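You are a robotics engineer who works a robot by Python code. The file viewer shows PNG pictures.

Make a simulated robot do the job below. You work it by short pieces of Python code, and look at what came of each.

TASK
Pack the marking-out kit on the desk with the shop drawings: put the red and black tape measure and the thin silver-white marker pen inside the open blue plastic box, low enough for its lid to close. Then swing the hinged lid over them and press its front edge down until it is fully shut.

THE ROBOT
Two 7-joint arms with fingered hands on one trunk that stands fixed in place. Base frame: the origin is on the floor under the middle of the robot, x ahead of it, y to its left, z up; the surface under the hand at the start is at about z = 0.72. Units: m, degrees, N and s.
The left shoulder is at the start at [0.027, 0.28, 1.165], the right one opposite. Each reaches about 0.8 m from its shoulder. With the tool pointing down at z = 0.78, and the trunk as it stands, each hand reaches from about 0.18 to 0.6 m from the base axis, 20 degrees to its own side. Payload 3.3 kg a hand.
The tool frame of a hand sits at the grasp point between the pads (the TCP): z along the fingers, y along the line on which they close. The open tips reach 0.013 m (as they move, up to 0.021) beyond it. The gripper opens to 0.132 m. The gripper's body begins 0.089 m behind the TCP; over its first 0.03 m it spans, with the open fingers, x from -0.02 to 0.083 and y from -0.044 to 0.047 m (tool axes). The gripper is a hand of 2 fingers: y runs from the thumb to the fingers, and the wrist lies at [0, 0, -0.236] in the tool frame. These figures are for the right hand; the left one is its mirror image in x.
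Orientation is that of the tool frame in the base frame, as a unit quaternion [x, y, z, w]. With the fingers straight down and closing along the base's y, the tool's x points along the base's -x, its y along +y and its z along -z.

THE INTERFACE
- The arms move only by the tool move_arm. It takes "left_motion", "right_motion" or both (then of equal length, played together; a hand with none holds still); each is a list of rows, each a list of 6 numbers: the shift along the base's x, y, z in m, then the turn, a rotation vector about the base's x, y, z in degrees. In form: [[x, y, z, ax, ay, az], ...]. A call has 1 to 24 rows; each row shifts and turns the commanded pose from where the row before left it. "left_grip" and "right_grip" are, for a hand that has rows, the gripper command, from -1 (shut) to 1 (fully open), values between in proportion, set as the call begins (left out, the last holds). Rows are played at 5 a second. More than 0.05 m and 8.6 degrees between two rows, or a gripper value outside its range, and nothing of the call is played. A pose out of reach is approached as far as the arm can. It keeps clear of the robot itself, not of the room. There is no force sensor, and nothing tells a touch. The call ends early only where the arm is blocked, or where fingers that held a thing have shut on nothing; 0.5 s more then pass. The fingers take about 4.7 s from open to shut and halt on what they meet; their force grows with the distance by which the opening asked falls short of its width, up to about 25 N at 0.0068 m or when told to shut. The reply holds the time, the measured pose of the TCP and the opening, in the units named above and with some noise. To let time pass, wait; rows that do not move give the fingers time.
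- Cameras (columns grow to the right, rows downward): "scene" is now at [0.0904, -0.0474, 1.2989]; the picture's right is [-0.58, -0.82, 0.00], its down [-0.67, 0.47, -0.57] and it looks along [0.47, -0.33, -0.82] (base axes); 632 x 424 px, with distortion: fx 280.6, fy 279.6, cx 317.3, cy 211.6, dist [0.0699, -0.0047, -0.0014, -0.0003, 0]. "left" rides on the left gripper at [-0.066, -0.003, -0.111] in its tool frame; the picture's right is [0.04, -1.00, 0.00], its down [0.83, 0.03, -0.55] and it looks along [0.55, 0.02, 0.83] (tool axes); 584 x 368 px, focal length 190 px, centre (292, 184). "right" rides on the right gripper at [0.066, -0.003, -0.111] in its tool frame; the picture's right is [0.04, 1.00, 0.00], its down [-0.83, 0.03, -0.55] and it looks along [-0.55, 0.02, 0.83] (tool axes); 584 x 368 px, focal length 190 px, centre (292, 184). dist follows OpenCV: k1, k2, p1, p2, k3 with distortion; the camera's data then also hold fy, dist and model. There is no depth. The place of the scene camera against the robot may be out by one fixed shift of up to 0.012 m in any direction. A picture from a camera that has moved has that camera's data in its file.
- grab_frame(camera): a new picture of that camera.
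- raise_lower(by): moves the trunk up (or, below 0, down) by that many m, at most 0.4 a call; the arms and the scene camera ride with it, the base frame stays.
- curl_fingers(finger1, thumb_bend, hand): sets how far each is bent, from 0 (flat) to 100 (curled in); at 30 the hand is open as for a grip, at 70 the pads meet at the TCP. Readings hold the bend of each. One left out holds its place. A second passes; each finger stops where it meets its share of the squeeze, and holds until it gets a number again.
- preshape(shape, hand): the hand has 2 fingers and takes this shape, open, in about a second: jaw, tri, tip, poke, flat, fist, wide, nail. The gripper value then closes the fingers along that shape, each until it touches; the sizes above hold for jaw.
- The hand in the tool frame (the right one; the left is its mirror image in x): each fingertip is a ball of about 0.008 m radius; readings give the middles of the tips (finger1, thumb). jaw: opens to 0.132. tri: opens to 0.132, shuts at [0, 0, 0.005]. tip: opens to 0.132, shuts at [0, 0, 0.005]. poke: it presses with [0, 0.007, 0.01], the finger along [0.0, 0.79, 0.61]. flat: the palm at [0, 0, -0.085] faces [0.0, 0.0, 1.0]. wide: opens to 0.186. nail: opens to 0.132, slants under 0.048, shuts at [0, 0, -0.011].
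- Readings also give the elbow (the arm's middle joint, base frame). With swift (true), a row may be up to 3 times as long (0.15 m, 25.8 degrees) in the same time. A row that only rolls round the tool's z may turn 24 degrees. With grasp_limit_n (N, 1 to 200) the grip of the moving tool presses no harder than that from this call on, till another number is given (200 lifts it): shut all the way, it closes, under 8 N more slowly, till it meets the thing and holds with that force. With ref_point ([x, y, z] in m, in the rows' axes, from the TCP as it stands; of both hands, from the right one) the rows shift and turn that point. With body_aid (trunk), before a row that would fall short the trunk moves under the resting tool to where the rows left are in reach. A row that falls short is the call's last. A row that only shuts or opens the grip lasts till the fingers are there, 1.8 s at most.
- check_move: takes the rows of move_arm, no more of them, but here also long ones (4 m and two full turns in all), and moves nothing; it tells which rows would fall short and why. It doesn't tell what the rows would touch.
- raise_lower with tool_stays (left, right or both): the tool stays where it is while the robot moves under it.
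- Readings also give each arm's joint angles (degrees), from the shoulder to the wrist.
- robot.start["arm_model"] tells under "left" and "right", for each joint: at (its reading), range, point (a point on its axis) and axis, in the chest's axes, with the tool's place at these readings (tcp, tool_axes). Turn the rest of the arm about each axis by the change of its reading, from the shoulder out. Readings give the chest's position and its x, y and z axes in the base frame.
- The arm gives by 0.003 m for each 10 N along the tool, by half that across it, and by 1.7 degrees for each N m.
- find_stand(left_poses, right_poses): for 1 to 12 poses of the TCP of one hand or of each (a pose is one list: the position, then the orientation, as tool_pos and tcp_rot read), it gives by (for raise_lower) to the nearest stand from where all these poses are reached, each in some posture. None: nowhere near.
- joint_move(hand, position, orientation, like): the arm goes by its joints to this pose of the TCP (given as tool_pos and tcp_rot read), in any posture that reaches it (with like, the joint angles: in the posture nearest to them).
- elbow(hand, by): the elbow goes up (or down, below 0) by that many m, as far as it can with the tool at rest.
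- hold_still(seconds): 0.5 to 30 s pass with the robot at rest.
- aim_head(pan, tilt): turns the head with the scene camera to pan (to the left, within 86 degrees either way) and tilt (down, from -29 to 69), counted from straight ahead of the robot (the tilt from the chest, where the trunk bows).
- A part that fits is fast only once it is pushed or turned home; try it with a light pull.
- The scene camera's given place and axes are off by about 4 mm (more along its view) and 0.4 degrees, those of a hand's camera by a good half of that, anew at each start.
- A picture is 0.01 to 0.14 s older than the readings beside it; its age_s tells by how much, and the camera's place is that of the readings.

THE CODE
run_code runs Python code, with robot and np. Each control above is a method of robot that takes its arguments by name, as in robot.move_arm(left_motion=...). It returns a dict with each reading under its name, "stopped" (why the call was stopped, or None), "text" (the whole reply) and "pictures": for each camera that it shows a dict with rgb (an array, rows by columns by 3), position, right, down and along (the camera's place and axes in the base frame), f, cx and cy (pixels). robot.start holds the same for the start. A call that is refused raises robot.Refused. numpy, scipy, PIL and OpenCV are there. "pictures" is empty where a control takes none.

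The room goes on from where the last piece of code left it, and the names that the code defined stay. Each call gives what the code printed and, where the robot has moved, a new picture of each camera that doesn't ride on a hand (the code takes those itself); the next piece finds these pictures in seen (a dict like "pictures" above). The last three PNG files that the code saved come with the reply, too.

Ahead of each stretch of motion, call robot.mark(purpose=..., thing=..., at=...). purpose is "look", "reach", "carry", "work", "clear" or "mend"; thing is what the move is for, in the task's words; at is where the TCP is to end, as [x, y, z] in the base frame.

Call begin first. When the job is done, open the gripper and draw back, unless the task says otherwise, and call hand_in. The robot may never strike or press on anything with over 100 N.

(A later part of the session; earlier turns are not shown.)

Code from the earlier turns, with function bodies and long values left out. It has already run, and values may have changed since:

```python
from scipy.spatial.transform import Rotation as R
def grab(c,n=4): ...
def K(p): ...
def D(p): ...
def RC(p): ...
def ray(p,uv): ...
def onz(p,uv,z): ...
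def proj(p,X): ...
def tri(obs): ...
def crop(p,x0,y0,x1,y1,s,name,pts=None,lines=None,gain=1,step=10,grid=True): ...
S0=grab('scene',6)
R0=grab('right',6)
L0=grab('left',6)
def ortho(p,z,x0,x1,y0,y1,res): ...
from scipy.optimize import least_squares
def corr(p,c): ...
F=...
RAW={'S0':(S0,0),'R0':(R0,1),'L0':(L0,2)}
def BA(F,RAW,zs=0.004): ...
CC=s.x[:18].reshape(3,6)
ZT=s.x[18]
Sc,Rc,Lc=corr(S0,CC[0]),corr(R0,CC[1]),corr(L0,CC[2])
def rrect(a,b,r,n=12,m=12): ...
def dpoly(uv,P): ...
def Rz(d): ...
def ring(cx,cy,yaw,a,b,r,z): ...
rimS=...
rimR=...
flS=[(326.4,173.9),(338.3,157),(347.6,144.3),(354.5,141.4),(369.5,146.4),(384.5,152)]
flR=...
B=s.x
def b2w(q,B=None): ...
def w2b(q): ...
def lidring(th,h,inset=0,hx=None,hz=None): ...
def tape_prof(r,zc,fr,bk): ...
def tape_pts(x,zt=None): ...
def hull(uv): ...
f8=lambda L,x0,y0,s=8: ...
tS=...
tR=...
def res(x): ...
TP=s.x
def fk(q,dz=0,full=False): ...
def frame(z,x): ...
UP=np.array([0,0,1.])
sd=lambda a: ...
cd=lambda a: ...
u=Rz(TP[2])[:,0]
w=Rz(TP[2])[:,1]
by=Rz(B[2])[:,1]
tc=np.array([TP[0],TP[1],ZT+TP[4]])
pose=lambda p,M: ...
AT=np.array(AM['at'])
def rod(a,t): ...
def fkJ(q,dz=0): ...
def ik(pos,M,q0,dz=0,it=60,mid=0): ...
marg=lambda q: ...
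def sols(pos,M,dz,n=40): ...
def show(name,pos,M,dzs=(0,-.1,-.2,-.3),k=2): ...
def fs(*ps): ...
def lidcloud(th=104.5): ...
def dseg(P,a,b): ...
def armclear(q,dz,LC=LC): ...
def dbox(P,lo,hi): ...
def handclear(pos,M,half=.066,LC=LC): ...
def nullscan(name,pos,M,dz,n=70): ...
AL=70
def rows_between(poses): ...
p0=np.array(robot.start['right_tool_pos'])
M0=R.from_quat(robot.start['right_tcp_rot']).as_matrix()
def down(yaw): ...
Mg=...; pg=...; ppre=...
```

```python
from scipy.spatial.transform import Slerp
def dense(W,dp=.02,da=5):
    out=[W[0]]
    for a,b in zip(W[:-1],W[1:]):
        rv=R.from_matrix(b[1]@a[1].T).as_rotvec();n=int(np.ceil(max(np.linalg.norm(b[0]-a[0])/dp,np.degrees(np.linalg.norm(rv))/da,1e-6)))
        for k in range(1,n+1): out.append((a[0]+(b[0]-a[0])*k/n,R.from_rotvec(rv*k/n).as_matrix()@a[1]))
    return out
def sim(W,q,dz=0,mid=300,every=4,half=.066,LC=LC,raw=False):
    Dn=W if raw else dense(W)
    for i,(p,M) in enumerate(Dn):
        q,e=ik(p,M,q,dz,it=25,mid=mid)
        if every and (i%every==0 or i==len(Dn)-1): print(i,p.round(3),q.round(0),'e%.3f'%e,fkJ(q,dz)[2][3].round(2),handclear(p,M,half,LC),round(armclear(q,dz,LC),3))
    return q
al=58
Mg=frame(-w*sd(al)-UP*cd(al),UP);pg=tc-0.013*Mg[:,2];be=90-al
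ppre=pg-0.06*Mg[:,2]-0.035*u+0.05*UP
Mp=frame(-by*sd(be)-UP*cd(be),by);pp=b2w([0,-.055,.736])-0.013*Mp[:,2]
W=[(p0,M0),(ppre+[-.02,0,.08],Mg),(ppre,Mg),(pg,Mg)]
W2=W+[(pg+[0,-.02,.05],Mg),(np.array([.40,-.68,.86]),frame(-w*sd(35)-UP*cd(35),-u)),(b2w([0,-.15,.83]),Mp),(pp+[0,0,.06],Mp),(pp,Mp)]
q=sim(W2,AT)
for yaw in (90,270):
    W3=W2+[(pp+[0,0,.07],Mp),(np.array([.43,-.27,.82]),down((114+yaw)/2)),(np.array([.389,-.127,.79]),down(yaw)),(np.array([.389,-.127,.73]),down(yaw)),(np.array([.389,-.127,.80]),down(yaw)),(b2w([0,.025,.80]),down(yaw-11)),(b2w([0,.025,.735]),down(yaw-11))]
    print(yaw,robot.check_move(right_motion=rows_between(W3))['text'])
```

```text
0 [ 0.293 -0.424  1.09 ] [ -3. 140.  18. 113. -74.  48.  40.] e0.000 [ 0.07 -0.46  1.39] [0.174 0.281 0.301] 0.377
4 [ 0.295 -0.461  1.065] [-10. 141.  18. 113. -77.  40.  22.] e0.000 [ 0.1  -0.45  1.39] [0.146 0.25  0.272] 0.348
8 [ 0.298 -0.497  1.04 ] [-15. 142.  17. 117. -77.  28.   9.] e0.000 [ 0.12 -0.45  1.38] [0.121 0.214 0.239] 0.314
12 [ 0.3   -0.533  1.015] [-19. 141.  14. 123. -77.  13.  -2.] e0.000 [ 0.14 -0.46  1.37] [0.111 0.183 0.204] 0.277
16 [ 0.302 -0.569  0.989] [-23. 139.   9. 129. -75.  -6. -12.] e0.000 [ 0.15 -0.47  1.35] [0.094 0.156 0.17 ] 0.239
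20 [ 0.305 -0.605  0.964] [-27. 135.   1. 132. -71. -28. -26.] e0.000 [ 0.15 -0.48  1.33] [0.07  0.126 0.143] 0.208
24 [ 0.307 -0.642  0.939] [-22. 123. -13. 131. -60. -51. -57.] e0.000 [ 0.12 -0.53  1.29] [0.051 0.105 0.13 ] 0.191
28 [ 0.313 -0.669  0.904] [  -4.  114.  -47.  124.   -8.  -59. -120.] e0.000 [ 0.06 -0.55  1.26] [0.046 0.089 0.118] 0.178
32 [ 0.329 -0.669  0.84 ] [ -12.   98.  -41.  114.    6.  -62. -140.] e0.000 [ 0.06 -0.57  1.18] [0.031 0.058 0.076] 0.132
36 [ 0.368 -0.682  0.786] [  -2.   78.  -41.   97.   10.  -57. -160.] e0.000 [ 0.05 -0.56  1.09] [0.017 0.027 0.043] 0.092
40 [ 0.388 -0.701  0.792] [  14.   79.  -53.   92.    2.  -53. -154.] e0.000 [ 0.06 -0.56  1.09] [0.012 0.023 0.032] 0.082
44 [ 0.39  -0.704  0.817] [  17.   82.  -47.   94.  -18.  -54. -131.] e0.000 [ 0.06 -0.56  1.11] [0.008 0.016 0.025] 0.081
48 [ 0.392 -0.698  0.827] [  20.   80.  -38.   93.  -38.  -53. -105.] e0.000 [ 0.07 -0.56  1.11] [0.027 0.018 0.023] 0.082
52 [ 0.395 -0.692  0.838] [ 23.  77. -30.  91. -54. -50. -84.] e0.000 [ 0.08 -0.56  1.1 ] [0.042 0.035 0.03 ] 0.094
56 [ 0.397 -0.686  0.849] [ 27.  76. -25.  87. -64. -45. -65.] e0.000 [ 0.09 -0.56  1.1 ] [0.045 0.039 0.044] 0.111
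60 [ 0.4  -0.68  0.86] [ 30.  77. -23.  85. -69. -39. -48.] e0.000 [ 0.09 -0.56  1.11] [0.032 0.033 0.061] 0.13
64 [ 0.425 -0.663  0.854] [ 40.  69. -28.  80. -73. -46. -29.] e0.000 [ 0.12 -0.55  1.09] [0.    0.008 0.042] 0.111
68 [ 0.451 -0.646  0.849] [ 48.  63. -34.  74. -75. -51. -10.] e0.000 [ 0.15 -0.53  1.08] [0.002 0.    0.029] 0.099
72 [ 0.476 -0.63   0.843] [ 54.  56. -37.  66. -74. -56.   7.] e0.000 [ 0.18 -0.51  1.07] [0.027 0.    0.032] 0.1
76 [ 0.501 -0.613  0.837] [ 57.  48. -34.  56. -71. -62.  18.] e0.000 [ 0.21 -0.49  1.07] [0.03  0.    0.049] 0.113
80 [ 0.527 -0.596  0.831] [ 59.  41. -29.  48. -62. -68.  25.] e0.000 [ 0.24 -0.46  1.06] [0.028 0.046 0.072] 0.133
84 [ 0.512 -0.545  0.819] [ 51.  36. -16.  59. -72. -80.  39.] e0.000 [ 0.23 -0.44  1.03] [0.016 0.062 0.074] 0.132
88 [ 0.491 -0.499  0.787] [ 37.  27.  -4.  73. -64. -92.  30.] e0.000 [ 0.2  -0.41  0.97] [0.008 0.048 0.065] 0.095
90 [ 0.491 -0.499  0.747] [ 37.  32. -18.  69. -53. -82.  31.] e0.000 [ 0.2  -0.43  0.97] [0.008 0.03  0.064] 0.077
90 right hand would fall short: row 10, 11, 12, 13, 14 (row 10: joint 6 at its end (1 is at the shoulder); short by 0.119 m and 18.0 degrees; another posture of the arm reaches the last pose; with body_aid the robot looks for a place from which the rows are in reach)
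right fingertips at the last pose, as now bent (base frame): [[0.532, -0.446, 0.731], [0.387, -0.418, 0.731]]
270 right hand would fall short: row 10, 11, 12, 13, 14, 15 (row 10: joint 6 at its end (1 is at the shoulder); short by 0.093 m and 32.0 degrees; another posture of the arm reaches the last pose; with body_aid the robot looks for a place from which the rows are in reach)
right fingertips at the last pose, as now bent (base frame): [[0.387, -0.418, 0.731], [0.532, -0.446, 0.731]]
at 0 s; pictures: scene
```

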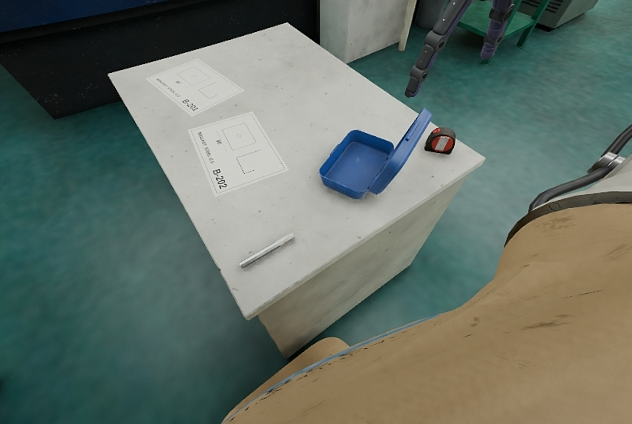

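```python
def bez(W,t):
    W=list(W)
    while len(W)>1:
        W=[(a[0]+(b[0]-a[0])*t,R.from_rotvec(R.from_matrix(b[1]@a[1].T).as_rotvec()*t).as_matrix()@a[1]) for a,b in zip(W[:-1],W[1:])]
    return W[0]
def curve(W,vp=.035,va=7.5,n=None,ease=(1,1)):
    segs=W if isinstance(W[0],list) else [W]
    ts=np.linspace(0,len(segs),100*len(segs)+1);f=lambda t:bez(segs[min(int(t),len(segs)-1)],t-min(int(t),len(segs)-1))
    Q=[f(t) for t in ts];rw=np.array(rows_between(Q))
    c=np.r_[0,np.cumsum(np.maximum(np.linalg.norm(rw[:,:3],axis=1)/vp,np.linalg.norm(rw[:,3:],axis=1)/va))]
    def wts(n):
        v=np.ones(n)
        for k,a in enumerate((.4,.75)):
            if k<n and ease[0]: v[k]=min(v[k],a)
            if k<n and ease[1]: v[-1-k]=min(v[-1-k],a)
        return v
    if n is None:
        n=1
        while wts(n).sum()<c[-1]: n+=1
    s=np.r_[0,np.cumsum(wts(n))];s*=c[-1]/s[-1]
    return [f(np.interp(x,c,ts)) for x in s]
def tilt(al): return frame(-w*sd(al)-UP*cd(al),UP)
for al in (56,58,60,62):
    Mg=tilt(al);pg=tc-0.013*Mg[:,2];ppre=pg+.055*w+.03*UP-.018*u
    C=curve([(p0,M0),(np.array([.28,-.56,1.0]),frame(-w*sd(20)-UP*cd(20),[cd(265),sd(265),0])),(ppre-.035*u+.06*UP,tilt(al-8)),(ppre,Mg)])
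    print(al,len(C)-1,robot.check_move(right_motion=rows_between(C+[(pg,Mg)]))['text'].split('\n')[0])
    if al==58: q=sim(C+dense([(ppre,Mg),(pg+.03*w+.015*UP,Mg),(pg,Mg)]),AT,every=2,raw=True,half=.07)
```

```text
56 21 every row is in reach
58 21 every row is in reach
0 [ 0.293 -0.424  1.09 ] [ -3. 140.  18. 113. -74.  48.  40.] e0.000 [ 0.07 -0.46  1.39] [0.174 0.281 0.301] 0.377
2 [ 0.292 -0.438  1.081] [ -3. 139.  16. 114. -74.  45.  32.] e0.000 [ 0.08 -0.46  1.39] [0.166 0.272 0.292] 0.368
4 [ 0.29  -0.462  1.063] [ -3. 138.  13. 116. -73.  39.  18.] e0.000 [ 0.08 -0.47  1.38] [0.149 0.254 0.274] 0.349
6 [ 0.29  -0.487  1.043] [ -4. 137.  10. 119. -72.  31.   5.] e0.000 [ 0.08 -0.47  1.38] [0.131 0.232 0.252] 0.328
8 [ 0.29  -0.513  1.021] [ -4. 135.   6. 122. -70.  22.  -8.] e0.000 [ 0.08 -0.48  1.37] [0.115 0.208 0.228] 0.303
10 [ 0.292 -0.539  0.996] [ -6. 133.   2. 125. -68.  11. -20.] e0.000 [ 0.08 -0.49  1.36] [0.093 0.182 0.202] 0.275
12 [ 0.295 -0.566  0.967] [ -8. 130.  -3. 127. -65.  -3. -32.] e0.000 [ 0.09 -0.5   1.34] [0.07  0.153 0.173] 0.244
14 [ 0.3   -0.593  0.935] [-12. 125.  -8. 128. -61. -19. -46.] e0.000 [ 0.1  -0.52  1.32] [0.038 0.118 0.143] 0.211
16 [ 0.307 -0.62   0.897] [-18. 118. -13. 125. -55. -36. -63.] e0.000 [ 0.1  -0.54  1.28] [0.017 0.083 0.112] 0.177
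18 [ 0.318 -0.645  0.853] [-24. 108. -18. 119. -36. -53. -92.] e0.000 [ 0.09 -0.56  1.23] [0.023 0.054 0.081] 0.141
20 [ 0.335 -0.658  0.801] [ -62.  103.    2.  109.    4.  -63. -128.] e0.000 [ 0.1  -0.56  1.17] [0.026 0.043 0.06 ] 0.112
22 [ 0.34  -0.655  0.788] [ -66.  116.    0.  107.    2.  -66. -110.] e0.046 [ 0.16 -0.54  1.19] [0.024 0.036 0.057] 0.089
24 [ 0.369 -0.664  0.773] [-66. 123.   3. 100.  -9. -61. -95.] e0.104 [ 0.19 -0.52  1.2 ] [0.007 0.015 0.038] 0.058
26 [ 0.388 -0.688  0.758] [-66. 126.   2.  92.  -7. -55. -92.] e0.146 [ 0.2  -0.51  1.2 ] [0.006 0.015 0.035] 0.056
60 21 every row is in reach
62 21 right hand would fall short: row 20, 21, 22 (row 20: joint 1 at its end (1 is at the shoulder); short by 0.004 m and 1.0 degrees; another posture of the arm reaches the last pose; with body_aid the robot looks for a place from which the rows are in reach)
at 0 s; pictures: scene
```

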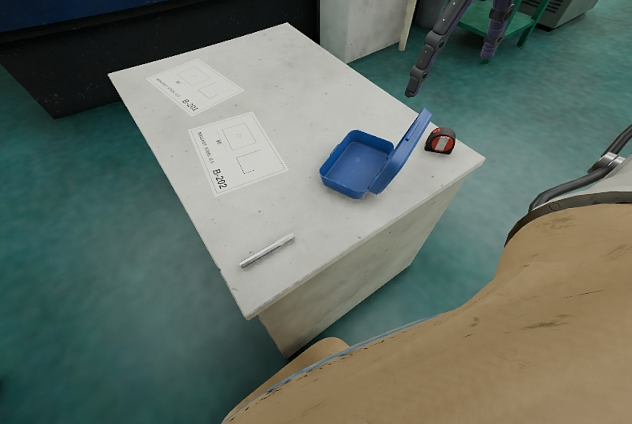

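```python
def jsim(q0,q1,half=.083,n=20,every=2,dz=0,LC=LC):
    a=fkJ(q0,dz)[0];b=fkJ(q1,dz)[0];mc=9;md=0
    for i,t in enumerate(np.linspace(0,1,n+1)):
        q=q0+(q1-q0)*t;p,M,P,J=fkJ(q,dz);h=handclear(p,M,half,LC);mc=min(mc,h.min());md=max(md,dseg(p[None],a,b))
        if every and i%every==0: print('  ',round(t,2),p.round(3),M[:,2].round(2),P[3].round(2),h,round(armclear(q,dz,LC),3))
    return mc,round(md,3)
for al in (60,64):
  Mg=tilt(al);pg=tc-0.013*Mg[:,2]
  for nm,ppre in (('a',pg+.055*w+.03*UP-.035*u),('b',pg+.045*w+.05*UP-.05*u),('c',pg+.03*w+.07*UP-.06*u)):
    for seed in ([20,82,-65,105,10,-60,-150],[55,82,-100,105,10,-60,-145]):
        q1,e=ik(ppre,Mg,seed);print(al,nm,ppre.round(3),q1.round(0),round(e,4),jsim(AT,q1,every=2 if (al==60 and nm=='b' and seed[0]==55) else 0))
```

```text
60 a [ 0.326 -0.665  0.788] [  14.   84.  -74.  105.   32.  -62. -164.] 0.0 (np.float64(0.0), np.float64(0.132))
60 a [ 0.326 -0.665  0.788] [  48.   84. -110.  105.   31.  -63. -159.] 0.0 (np.float64(0.0), np.float64(0.105))
60 b [ 0.32  -0.682  0.808] [  13.   89.  -72.  107.   26.  -60. -157.] 0.0 (np.float64(0.0), np.float64(0.122))
   0.0 [ 0.291 -0.423  1.092] [ 0. -0. -1.] [ 0.07 -0.46  1.39] [0.176 0.283 0.303] 0.379
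   0.1 [ 0.322 -0.471  1.068] [ 0.17  0.   -0.99] [ 0.06 -0.49  1.37] [0.148 0.258 0.275] 0.351
   0.2 [ 0.348 -0.515  1.042] [ 0.32 -0.01 -0.95] [ 0.04 -0.51  1.35] [0.114 0.224 0.246] 0.322
   0.3 [ 0.369 -0.556  1.015] [ 0.46 -0.05 -0.89] [ 0.03 -0.53  1.32] [0.073 0.189 0.215] 0.29
   0.4 [ 0.383 -0.591  0.986] [ 0.57 -0.1  -0.82] [ 0.02 -0.54  1.29] [0.043 0.152 0.182] 0.257
   0.5 [ 0.391 -0.622  0.955] [ 0.65 -0.18 -0.74] [ 0.01 -0.55  1.27] [0.027 0.122 0.152] 0.224
   0.6 [ 0.391 -0.646  0.922] [ 0.69 -0.28 -0.67] [ 0.01 -0.56  1.24] [0.042 0.101 0.122] 0.193
   0.7 [ 0.383 -0.663  0.889] [ 0.69 -0.38 -0.61] [ 0.01 -0.57  1.21] [0.051 0.08  0.097] 0.166
   0.8 [ 0.368 -0.674  0.858] [ 0.66 -0.49 -0.57] [ 0.02 -0.57  1.18] [0.032 0.053 0.083] 0.147
   0.9 [ 0.347 -0.68   0.83 ] [ 0.6  -0.59 -0.53] [ 0.03 -0.57  1.16] [0.013 0.057 0.079] 0.137
   1.0 [ 0.32  -0.682  0.808] [ 0.53 -0.69 -0.5 ] [ 0.05 -0.57  1.14] [0.036 0.068 0.085] 0.137
60 b [ 0.32  -0.682  0.808] [  49.   90. -108.  107.   26.  -60. -157.] 0.0 (np.float64(0.013), np.float64(0.098))
60 c [ 0.322 -0.7    0.828] [  14.   94.  -70.  107.   18.  -57. -151.] 0.0 (np.float64(0.005), np.float64(0.109))
60 c [ 0.322 -0.7    0.828] [  51.   94. -105.  107.   18.  -56. -154.] 0.0 (np.float64(0.026), np.float64(0.088))
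64 a [ 0.326 -0.665  0.787] [  28.   80.  -95.  102.   49.  -63. -172.] 0.004 (np.float64(0.0), np.float64(0.14))
64 a [ 0.326 -0.665  0.787] [  45.   80. -115.  102.   48.  -65. -168.] 0.0001 (np.float64(0.0), np.float64(0.122))
64 b [ 0.32  -0.682  0.807] [  12.   85.  -76.  104.   43.  -61. -170.] 0.0 (np.float64(0.0), np.float64(0.145))
64 b [ 0.32  -0.682  0.807] [  46.   85. -112.  104.   43.  -62. -166.] 0.0 (np.float64(0.006), np.float64(0.115))
64 c [ 0.321 -0.7    0.827] [  13.   90.  -74.  105.   34.  -59. -162.] 0.0 (np.float64(0.0), np.float64(0.131))
64 c [ 0.321 -0.7    0.827] [  49.   90. -110.  105.   34.  -59. -162.] 0.0 (np.float64(0.021), np.float64(0.103))
at 0 s; pictures: none, as the robot has not moved
```

```python
def onplane(p,uv,X0,n):
    o,d=ray(p,uv);return o+d*((X0-o)@n)/(d@n)
for nm,uv,xo in (('thumb distal',(173,171.5),.011),('thumb mid',(165,206),.013),('f distal',(410,180.5),.011),('f mid',(422,216.5),.013),('thumb base',(180,300),.012),('f base',(400,305),.012)):
    print(nm,((onplane(Rc,uv,p0+M0[:,0]*xo,M0[:,0])-p0)@M0).round(4))
al=60;Mg=tilt(al);pg=tc-0.013*Mg[:,2]
for nm,ppre,a2 in (('d',pg+.045*w+.10*UP-.06*u,60),('e',pg+.045*w+.085*UP-.065*u,58),('f',pg+.045*w+.10*UP-.07*u,56)):
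    for seed in ([20,100,-75,105,10,-60,-150],[40,100,-92,105,10,-60,-145],[60,100,-110,105,10,-60,-145]):
        q1,e=ik(ppre,tilt(a2),seed);print(nm,ppre.round(3),q1.round(0),round(e,4),jsim(AT,q1,every=0,n=50))
```

```text
thumb distal [ 0.011  -0.0658 -0.0209]
thumb mid [ 0.013  -0.0525 -0.0521]
f distal [ 0.011   0.0664 -0.022 ]
f mid [ 0.013   0.0538 -0.0539]
thumb base [ 0.012  -0.0296 -0.0876]
f base [ 0.012   0.0284 -0.0879]
d [ 0.312 -0.688  0.858] [  20.  100.  -75.  115.   15.  -59. -149.] 0.0 (np.float64(0.018), np.float64(0.1))
d [ 0.312 -0.688  0.858] [  39.   99.  -91.  115.   15.  -59. -153.] 0.0 (np.float64(0.024), np.float64(0.09))
d [ 0.312 -0.688  0.858] [  58.   99. -108.  115.   15.  -59. -156.] 0.0 (np.float64(0.029), np.float64(0.084))
e [ 0.308 -0.691  0.843] [  21.   99.  -75.  113.   12.  -57. -146.] 0.0 (np.float64(0.018), np.float64(0.096))
e [ 0.308 -0.691  0.843] [  39.   98.  -91.  113.   12.  -57. -149.] 0.0 (np.float64(0.026), np.float64(0.088))
e [ 0.308 -0.691  0.843] [  59.   99. -108.  113.   11.  -56. -153.] 0.0 (np.float64(0.032), np.float64(0.083))
f [ 0.305 -0.694  0.858] [  24.  103.  -74.  115.    2.  -54. -140.] 0.0 (np.float64(0.03), np.float64(0.081))
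f [ 0.305 -0.694  0.858] [  43.  102.  -89.  115.    0.  -54. -144.] 0.0 (np.float64(0.037), np.float64(0.076))
f [ 0.305 -0.694  0.858] [  62.  103. -105.  115.   -1.  -54. -148.] 0.0 (np.float64(0.043), np.float64(0.076))
at 0 s; pictures: none, as the robot has not moved
```

```python
ppre=pg+.045*w+.10*UP-.07*u;Mpre=tilt(56)
q1,e=ik(ppre,Mpre,[50,102,-95,115,0,-54,-145])
robot.mark(purpose='reach',thing='red and black tape measure',at=[float(x) for x in pg])
r=robot.joint_move(hand='right',position=[float(x) for x in ppre],orientation=[float(x) for x in R.from_matrix(Mpre).as_quat()],like=[float(x) for x in q1])
print(r['text'])
def meas(r): return np.array(r['right_tool_pos']),R.from_quat(r['right_tcp_rot']).as_matrix()
CMD=(ppre.copy(),Mpre.copy())
S1=grab('scene');R1=grab('right')
Ls=[ring(*B[:7]),lidring(104.5,0),lidring(104.5,0.02,.002)]+tape_pts(TP)
crop(corr(R1,CC[1]),0,0,584,368,2,'a.png',lines=Ls,grid=False,gain=1.2)
crop(corr(S1,CC[0]),300,40,632,260,4,'b.png',lines=Ls,grid=False,gain=1.2)
```

```text
clock: 4.0
left_tool_pos: [0.4538, 0.2784, 1.1144]
left_tcp_rot: [0.0, 1.0, 0.001, -0.002]
left_grip_width: 0.1319
left_shape: jaw
left_bend: [30.0, 30.0]
left_fingertips: [[-0.0002, 0.0738, 0.0052], [-0.0005, -0.075, 0.005]]
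left_joint angles: [141.5, 7.8, -144.6, 61.4, -83.5, 62.4, -148.2]
left_elbow: [0.2318, 0.3036, 1.3726]
right_tool_pos: [0.3045, -0.6947, 0.8571]
right_tcp_rot: [0.792, -0.392, 0.419, 0.208]
right_grip_width: 0.132
right_shape: jaw
right_bend: [30.0, 30.0]
right_fingertips: [[0.0005, 0.0743, 0.004], [-0.0001, -0.0739, 0.0057]]
right_joint angles: [43.3, 102.8, -89.1, 115.8, -0.5, -54.3, -143.4]
right_elbow: [0.0005, -0.5682, 1.1916]
trunk travel left (down, up): [-0.446, 0.315]
chest position: [0.0114, -0.001, 1.1645]
chest axes: [[0.9993, 0.0001, -0.0374], [0.0, 1.0, 0.0017], [0.0374, -0.0017, 0.9993]]
head pan, tilt: [-35.3, 54.7]
at 4 s; pictures: scene, a.png, b.png
```

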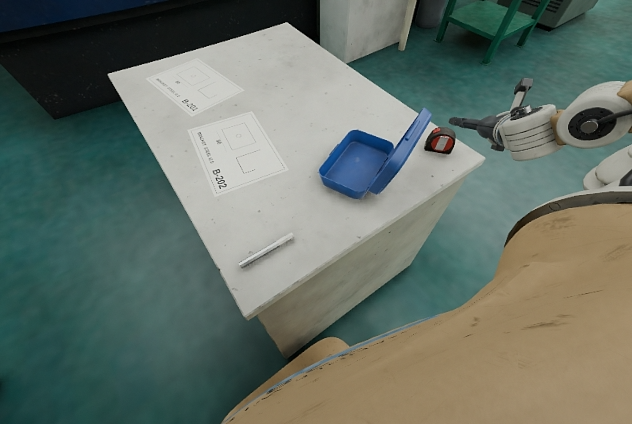

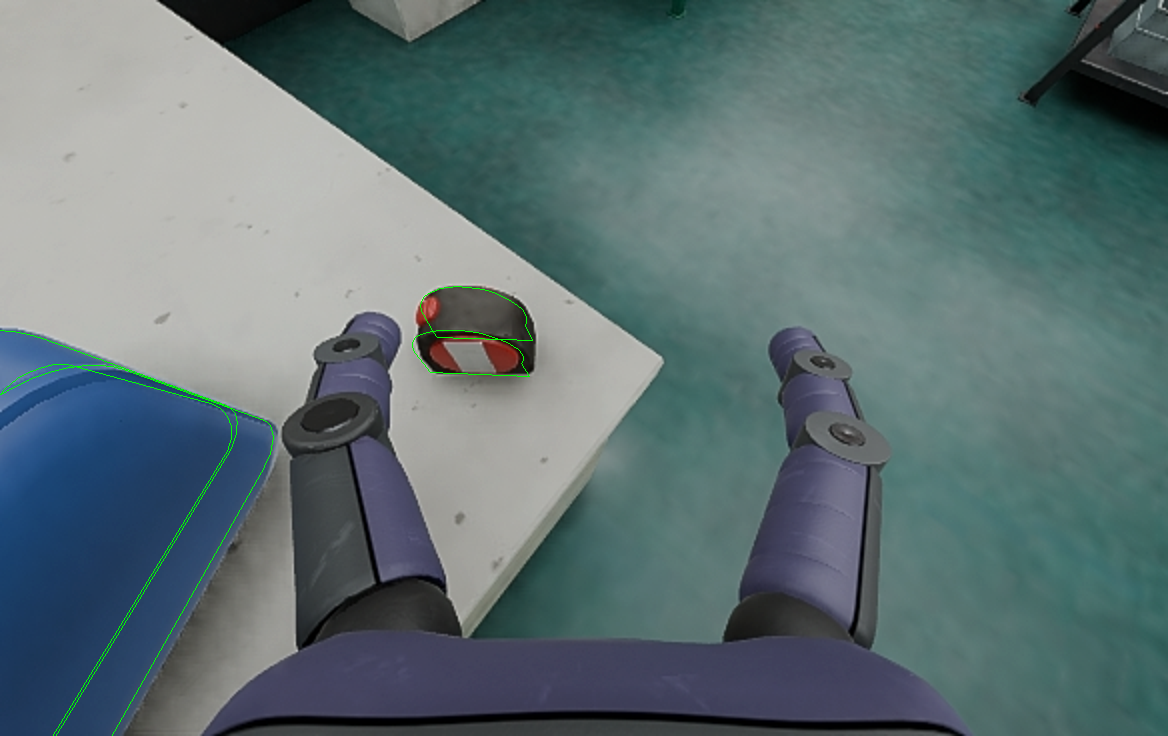

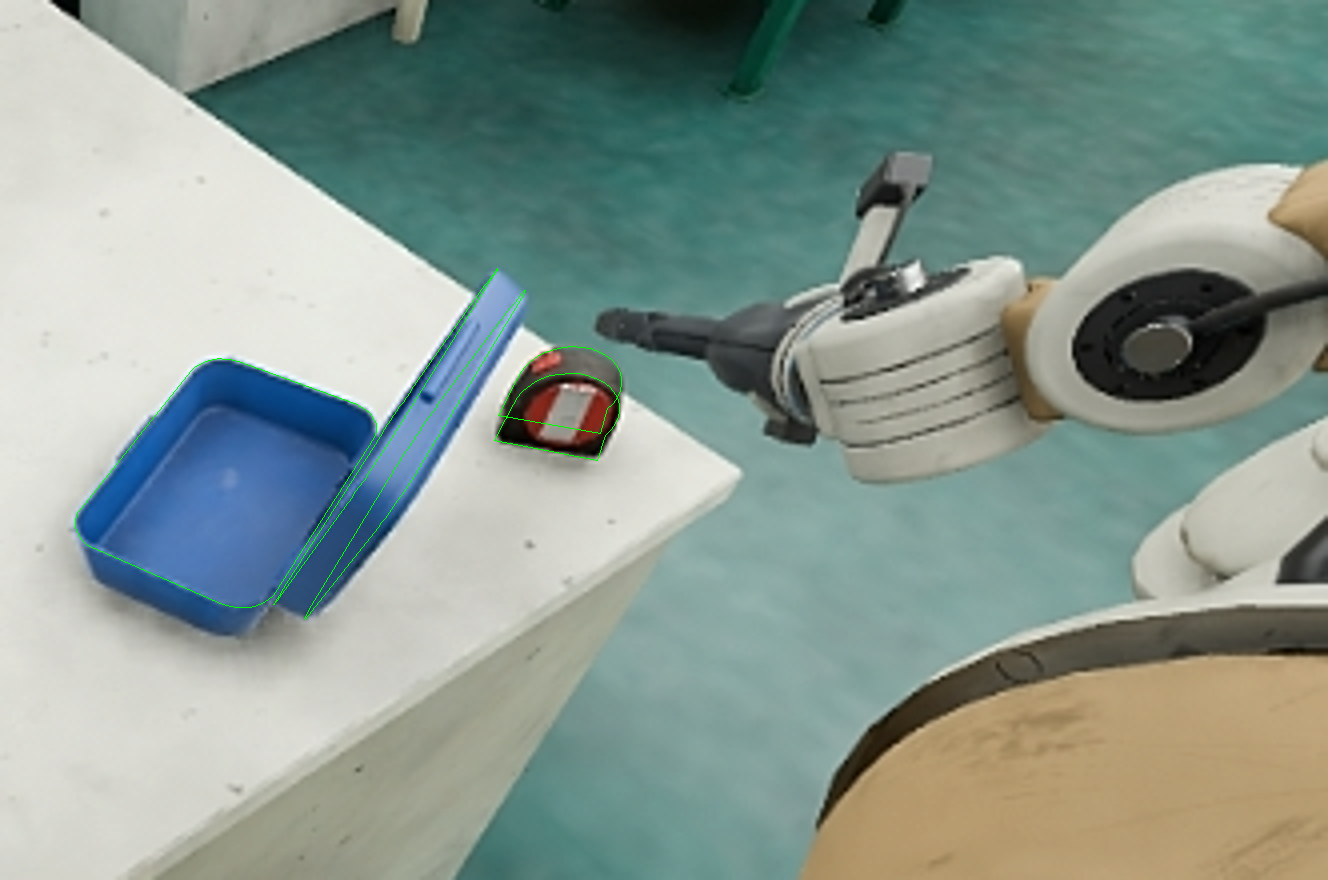

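```python
def speck(p,uv,r=3):
    g=p['rgb'].astype(float).mean(2);x,y=int(round(uv[0])),int(round(uv[1]));a=g[y-r:y+r+1,x-r:x+r+1];d=np.median(g[y-r-2:y+r+3,x-r-2:x+r+3])-a;d=np.maximum(d-.4*d.max(),0)
    Y,X=np.mgrid[y-r:y+r+1,x-r:x+r+1];return (float((X*d).sum()/d.sum()),float((Y*d).sum()/d.sum()))
RAW['R1']=(R1,1)
F[0]['R1']=speck(R1,(229,258.5),4);F[9]['R1']=speck(R1,(271.5,229.5));F[8]['R1']=speck(R1,(247.5,281.5));F[12]['R1']=(331.5,179)
F+= [{'R0':speck(R0,(243,195.3)),'R1':speck(R1,(80.5,158.5),5)},{'R0':speck(R0,(239.8,240)),'R1':speck(R1,(34,78),4),'S0':speck(S0,(325.6,128.4))},{'R0':speck(R0,(212.5,237.5)),'R1':speck(R1,(90.5,52))}]
for f in F[-3:]: print([onz(corr(RAW[k][0],CC[RAW[k][1]]),uv,ZT) for k,uv in f.items()])
crop(R1,195,130,285,200,12,'a.png',gain=1.8)
```

```text
[array([ 0.5991, -0.5662,  0.7173]), array([ 0.5983, -0.5682,  0.7173])]
[array([ 0.8117, -0.6019,  0.7173]), array([ 0.8133, -0.6039,  0.7173]), array([ 0.6578, -0.4888,  0.7173])]
[array([ 0.8001, -0.7004,  0.7173]), array([ 0.8024, -0.704 ,  0.7173])]
at 4 s; pictures: a.png
```

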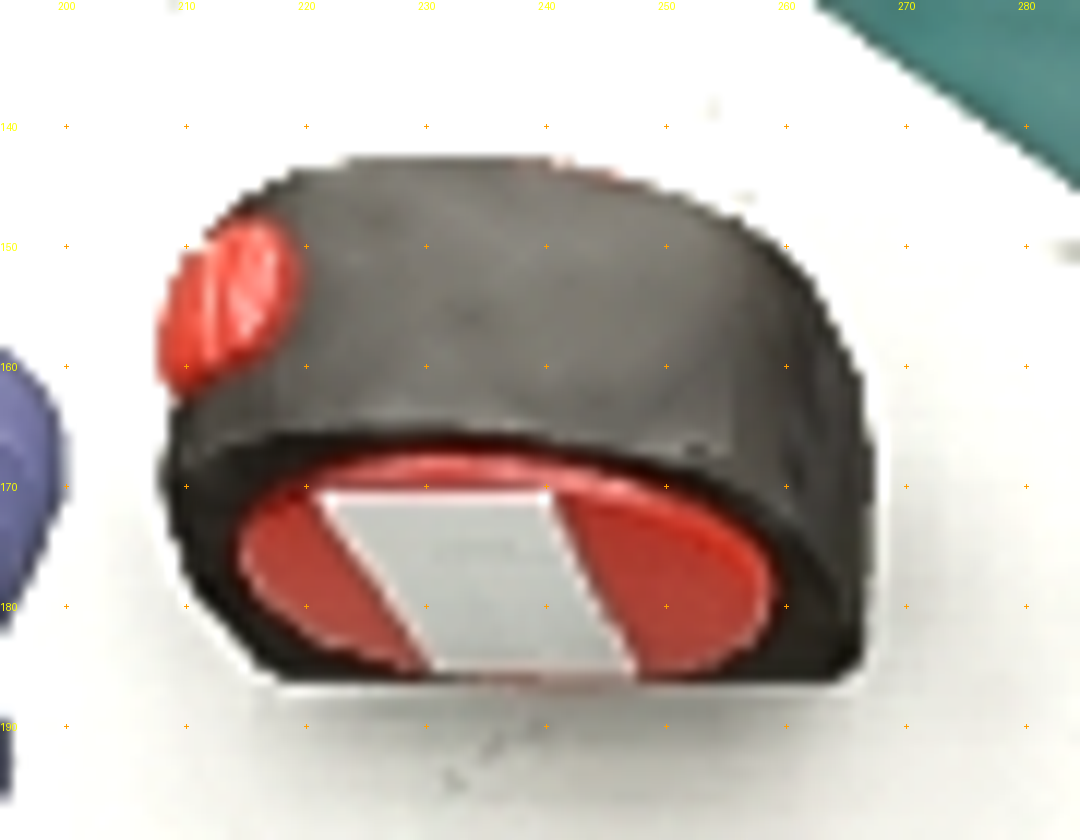

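```python
F[-2].pop('S0')
s=BA(F,RAW);CC=s.x[:18].reshape(3,6);ZT=s.x[18];print(CC,ZT,np.abs(s.fun).max())
Sc,Rc,Lc,R1c=corr(S0,CC[0]),corr(R0,CC[1]),corr(L0,CC[2]),corr(R1,CC[1])
t1=f8([(160,480),(185,585),(250,668),(285,684),(700,684),(830,684),(862,655),(875,490),(862,380),(815,285),(740,213),(650,178),(480,156),(370,157),(290,172),(235,205)],195,130,12)
def res(x):
    P=np.concatenate(tape_pts(x)); return np.r_[dpoly(tS,hull(proj(Sc,P))),dpoly(tR,hull(proj(Rc,P))),dpoly(t1,hull(proj(R1c,P)))]
s=least_squares(res,TP,x_scale=[.01,.01,5,.01,.01,.01,.01,.01]);TP=s.x;print(TP,s.fun.round(1))
u=Rz(TP[2])[:,0];w=Rz(TP[2])[:,1];tc=np.array([TP[0],TP[1],ZT+TP[4]])
for a,b,c in (((434.7,149),(190,131.5),(230.5,185.3)),((442.3,150),(182,124.3),(247.7,185.6)),((440.3,136),(181,138.5),(220.5,170.4)),((448.3,137),(173,130.5),(240.3,170.4)),((436,130),(180,147),(213.3,154.5))):
    X,e=tri([(Sc,a),(Rc,b),(R1c,c)]);print((X-tc)@Rz(TP[2]),e)
def res(x):
    r1=ring(*x[:7]); r2=ring(x[0],x[1],x[2],x[3]-x[7],x[4]-x[7],x[5]-x[7]*.5,x[8])
    return np.r_[dpoly(rimS,proj(Sc,r1)),dpoly(rimR,proj(Rc,r1)),dpoly(flS,proj(Sc,r2)),dpoly(flR,proj(Rc,r2))]
B=least_squares(res,B,x_scale=[.01,.01,3,.01,.01,.01,.01,.01,.01]).x;print(B);LC=lidcloud();bx=Rz(B[2])[:,0];by=Rz(B[2])[:,1]
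Mg=tilt(60);pg=tc-0.013*Mg[:,2]
pn=pg+.028*w+.012*UP
C=curve([CMD,(pn+.022*w+.025*UP-.02*u,Mg),(pn,Mg)],vp=.017)
print(len(C)-1,robot.check_move(right_motion=rows_between(C+[(pg,Mg)]))['text'])
q=sim(C+[(pg,Mg)],np.array(r['right_joint angles']),every=1,raw=True,half=.06)
```

```text
[[ 0.0085  0.0037 -0.0008 -0.1144 -0.1518  0.145 ]
 [-0.0006  0.0003 -0.0013 -0.1742  0.0387  0.0709]
 [ 0.0024 -0.0001 -0.0005  0.1535 -0.0149  0.1533]] 0.7196952589282406 1.2195885051469222
[ 0.3938 -0.6978 38.6567  0.0346  0.0322  0.0359  0.0351  0.015 ] [0.2 0.3 0.1 0.5 0.6 0.3 0.6 0.2 0.  0.1 0.1 0.8 0.1 0.6 0.3 0.1 0.1 0.4 0.  0.2 0.2 0.2 0.6 0.3 0.4 0.7 0.1 0.3 0.2 0.2 0.3 0.1 0.2 0.2 0.2 0.6 0.3 0.7 0.4
 0.4 0.2 0.2 0.1]
[ 0.0104  0.0207 -0.0156] [array([-0.3, -0.3]), array([-0.2, -0. ]), array([0.6, 0.6])]
[-0.0116  0.0196 -0.0164] [array([0.2, 0.1]), array([0.2, 0.2]), array([ 0., -0.])]
[0.0107 0.0193 0.0289] [array([-0.2, -0.2]), array([-0.1, -0.3]), array([0.1, 0. ])]
[-0.0108  0.0189  0.0282] [array([0.1, 0.3]), array([-0.2,  0.3]), array([-0.3,  0.2])]
[ 0.0225 -0.0012  0.029 ] [array([0. , 0.3]), array([-0.2,  0.1]), array([-0.4, -0.1])]
[ 0.4707 -0.4567 24.0685  0.0696  0.1042  0.025   0.7615  0.0097  0.728 ]
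9 every row is in reach
right fingertips at the last pose, as now bent (base frame): [[0.332, -0.739, 0.756], [0.447, -0.646, 0.756]]
0 [ 0.305 -0.694  0.858] [  43.  102.  -89.  115.    0.  -54. -144.] e0.000 [ 0.01 -0.57  1.19] [0.072 0.093 0.114] 0.171
1 [ 0.307 -0.692  0.853] [  42.  101.  -89.  115.    2.  -55. -145.] e0.000 [ 0.01 -0.57  1.19] [0.068 0.089 0.109] 0.166
2 [ 0.313 -0.687  0.844] [  40.   99.  -90.  113.    6.  -56. -147.] e0.000 [ 0.02 -0.57  1.18] [0.061 0.081 0.1  ] 0.156
3 [ 0.32  -0.682  0.831] [  39.   95.  -90.  112.   11.  -58. -150.] e0.000 [ 0.03 -0.57  1.16] [0.053 0.071 0.088] 0.143
4 [ 0.328 -0.677  0.819] [  37.   92.  -91.  109.   15.  -59. -152.] e0.000 [ 0.04 -0.57  1.15] [0.046 0.06  0.077] 0.131
5 [ 0.337 -0.672  0.807] [  36.   88.  -91.  107.   19.  -60. -155.] e0.000 [ 0.05 -0.57  1.13] [0.04  0.049 0.068] 0.12
6 [ 0.346 -0.669  0.795] [  36.   85.  -92.  104.   21.  -60. -156.] e0.000 [ 0.06 -0.57  1.12] [0.034 0.039 0.059] 0.11
7 [ 0.356 -0.667  0.783] [  37.   82.  -92.  100.   21.  -60. -156.] e0.000 [ 0.07 -0.56  1.11] [0.028 0.028 0.053] 0.101
8 [ 0.365 -0.667  0.775] [  37.   80.  -93.   97.   21.  -60. -156.] e0.000 [ 0.08 -0.56  1.1 ] [0.023 0.021 0.048] 0.095
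9 [ 0.369 -0.667  0.77 ] [  38.   78.  -93.   96.   20.  -59. -155.] e0.000 [ 0.08 -0.56  1.09] [0.02  0.018 0.045] 0.092
10 [ 0.387 -0.689  0.758] [  39.   75.  -92.   87.   14.  -54. -151.] e0.000 [ 0.09 -0.55  1.08] [0.019 0.018 0.041] 0.089
at 4 s; pictures: scene
```

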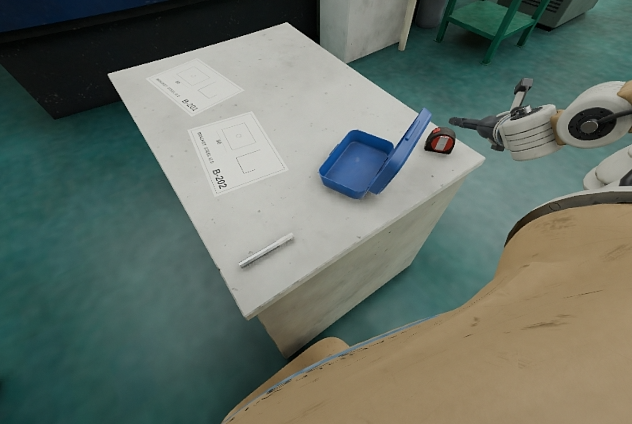

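```python
def brief(r):
    for k in ('stopped','clock','right_tool_pos','right_tcp_rot','right_grip_width','right_bend','right_fingertips','right_joint angles','right_elbow','chest position'): print(k,r.get(k))
    p,M=meas(r);print('err',(p-CMD[0]).round(4),np.degrees(R.from_matrix(M@CMD[1].T).as_rotvec()).round(2))
def play(C,**kw):
    global CMD,r
    r=robot.move_arm(right_motion=rows_between(C),**kw);CMD=C[-1];brief(r);return r
fl=lambda p:[round(float(x),4) for x in p]
tg=np.array([TP[0],TP[1],0.7535])+0.001*w
pg=tg-0.013*Mg[:,2];pn=pg+.028*w+.012*UP
C=curve([[CMD,(pn+.024*w+.02*UP-.012*u,Mg),(pn,Mg)],[(pn,Mg),(pg,Mg)]],vp=.017)
print(len(C)-1,min(handclear(p,M,.065).min() for p,M in C))
robot.mark(purpose='reach',thing='red and black tape measure',at=fl(pg))
play(C,right_grip=0.42)
S2=grab('scene');R2=grab('right')
Ls=tape_pts(TP)
p,M=meas(r);tips=p+np.array(r['right_fingertips'])@M.T
crop(corr(R2,CC[1]),100,40,484,340,3,'a.png',lines=Ls,pts=tips,grid=False,gain=1.4)
crop(corr(S2,CC[0]),380,70,560,220,6,'b.png',pts=tips,grid=False,gain=1.4)
```

```text
11 0.014
stopped None
clock 6.6
right_tool_pos [0.3859, -0.6892, 0.7603]
right_tcp_rot [0.782, -0.375, 0.449, 0.215]
right_grip_width 0.0925
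right_bend [42.0, 42.0]
right_fingertips [[-0.0001, 0.0548, 0.0042], [0.0004, -0.0547, 0.0053]]
right_joint angles [42.1, 76.4, -94.9, 88.6, 13.9, -54.5, -150.4]
right_elbow [0.0863, -0.5592, 1.09]
chest position [0.0114, -0.0025, 1.1645]
err [-0.0002 -0.001   0.0003] [0.24 0.16 0.12]
at 7 s; pictures: scene, a.png, b.png
```

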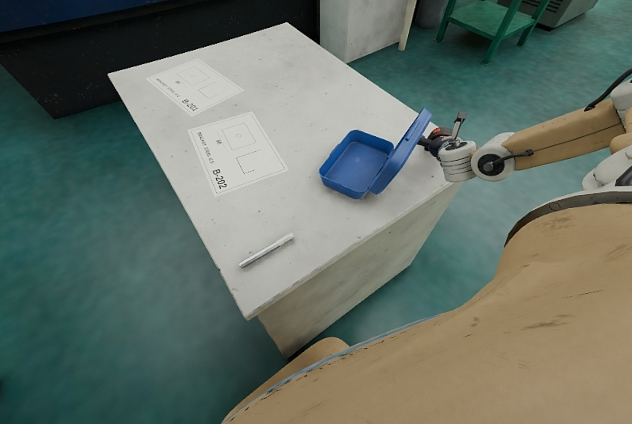

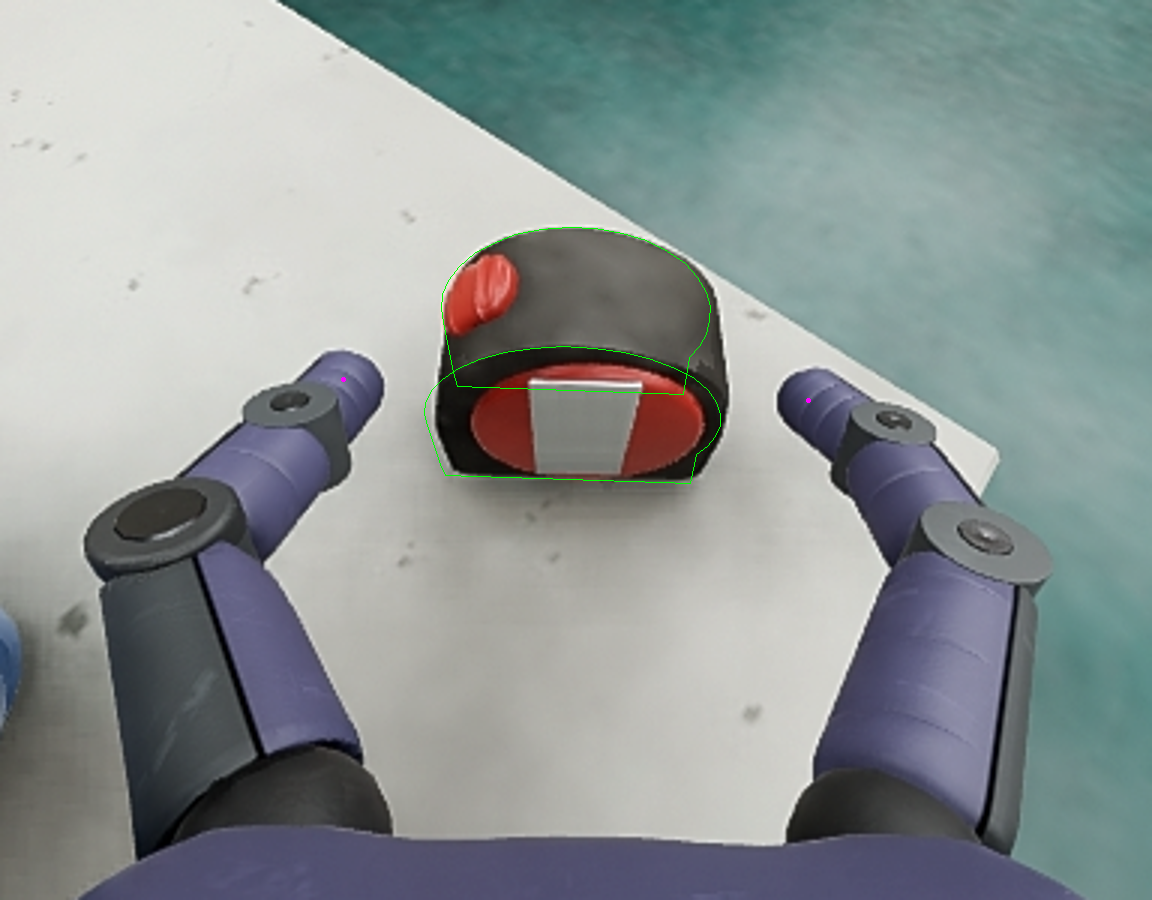

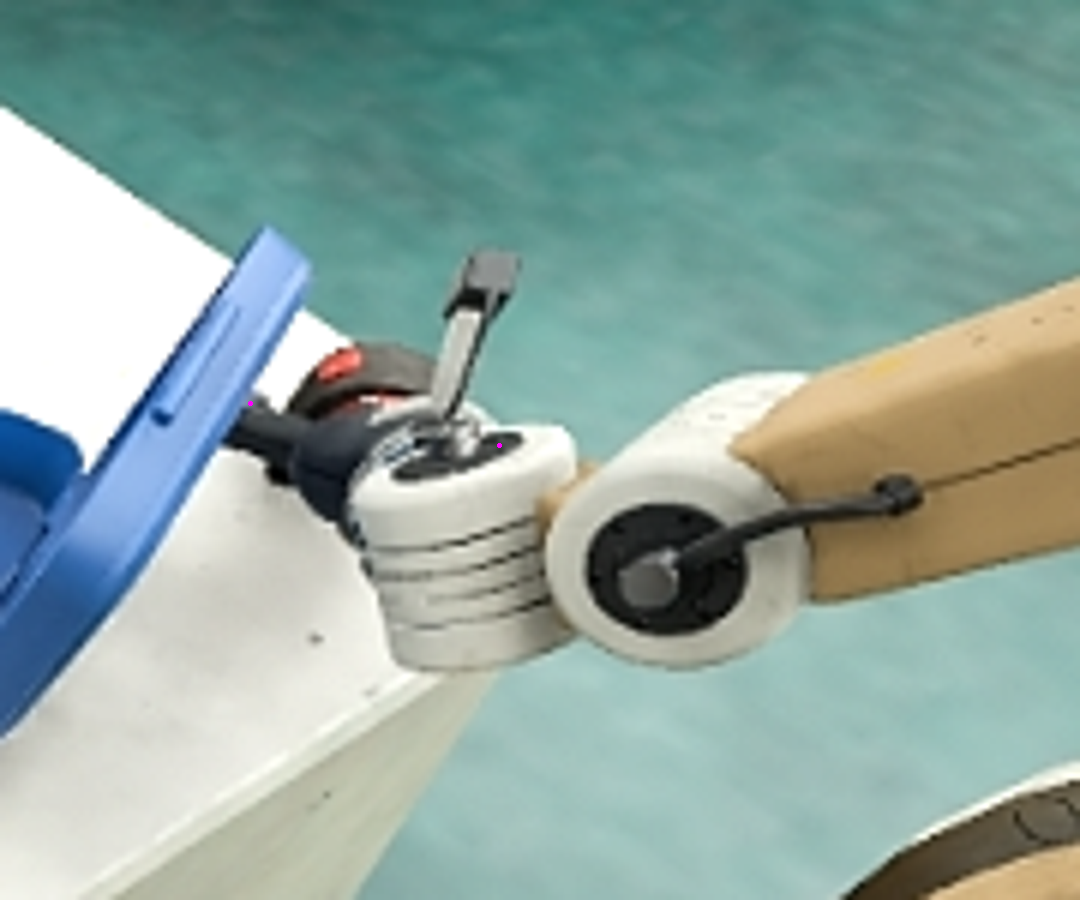

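```python
tg=np.array([TP[0],TP[1],0.7525])+0.001*w
pg=tg-0.005*Mg[:,2]
robot.mark(purpose='reach',thing='red and black tape measure',at=fl(pg))
play([CMD,((CMD[0]+pg)/2,Mg),(pg,Mg)])
play([CMD,CMD],right_grip=-1)
R3=grab('right')
p,M=meas(r);tips=p+np.array(r['right_fingertips'])@M.T
crop(corr(R3,CC[1]),100,40,484,340,3,'a.png',lines=Ls,pts=tips,grid=False,gain=1.4)
```

```text
stopped None
clock 7.4
right_tool_pos [0.3905, -0.6934, 0.7539]
right_tcp_rot [0.782, -0.375, 0.449, 0.215]
right_grip_width 0.0925
right_bend [42.0, 42.0]
right_fingertips [[-0.0001, 0.0548, 0.0042], [0.0004, -0.0547, 0.0053]]
right_joint angles [41.9, 75.1, -94.6, 85.7, 13.1, -52.8, -149.6]
right_elbow [0.093, -0.5531, 1.0822]
chest position [0.0113, -0.0025, 1.1645]
err [ 0.      0.0002 -0.0011] [0.24 0.16 0.12]
stopped None
clock 9.4
right_tool_pos [0.3907, -0.6938, 0.7544]
right_tcp_rot [0.782, -0.375, 0.449, 0.215]
right_grip_width 0.0631
right_bend [51.0, 50.0]
right_fingertips [[0.0, 0.0394, 0.0049], [0.0001, -0.0409, 0.0041]]
right_joint angles [42.0, 75.2, -94.5, 85.7, 13.1, -52.8, -149.6]
right_elbow [0.093, -0.5531, 1.0822]
chest position [0.0113, -0.0025, 1.1645]
err [ 0.0002 -0.0002 -0.0006] [0.24 0.16 0.12]
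at 9 s; pictures: scene, a.png
```

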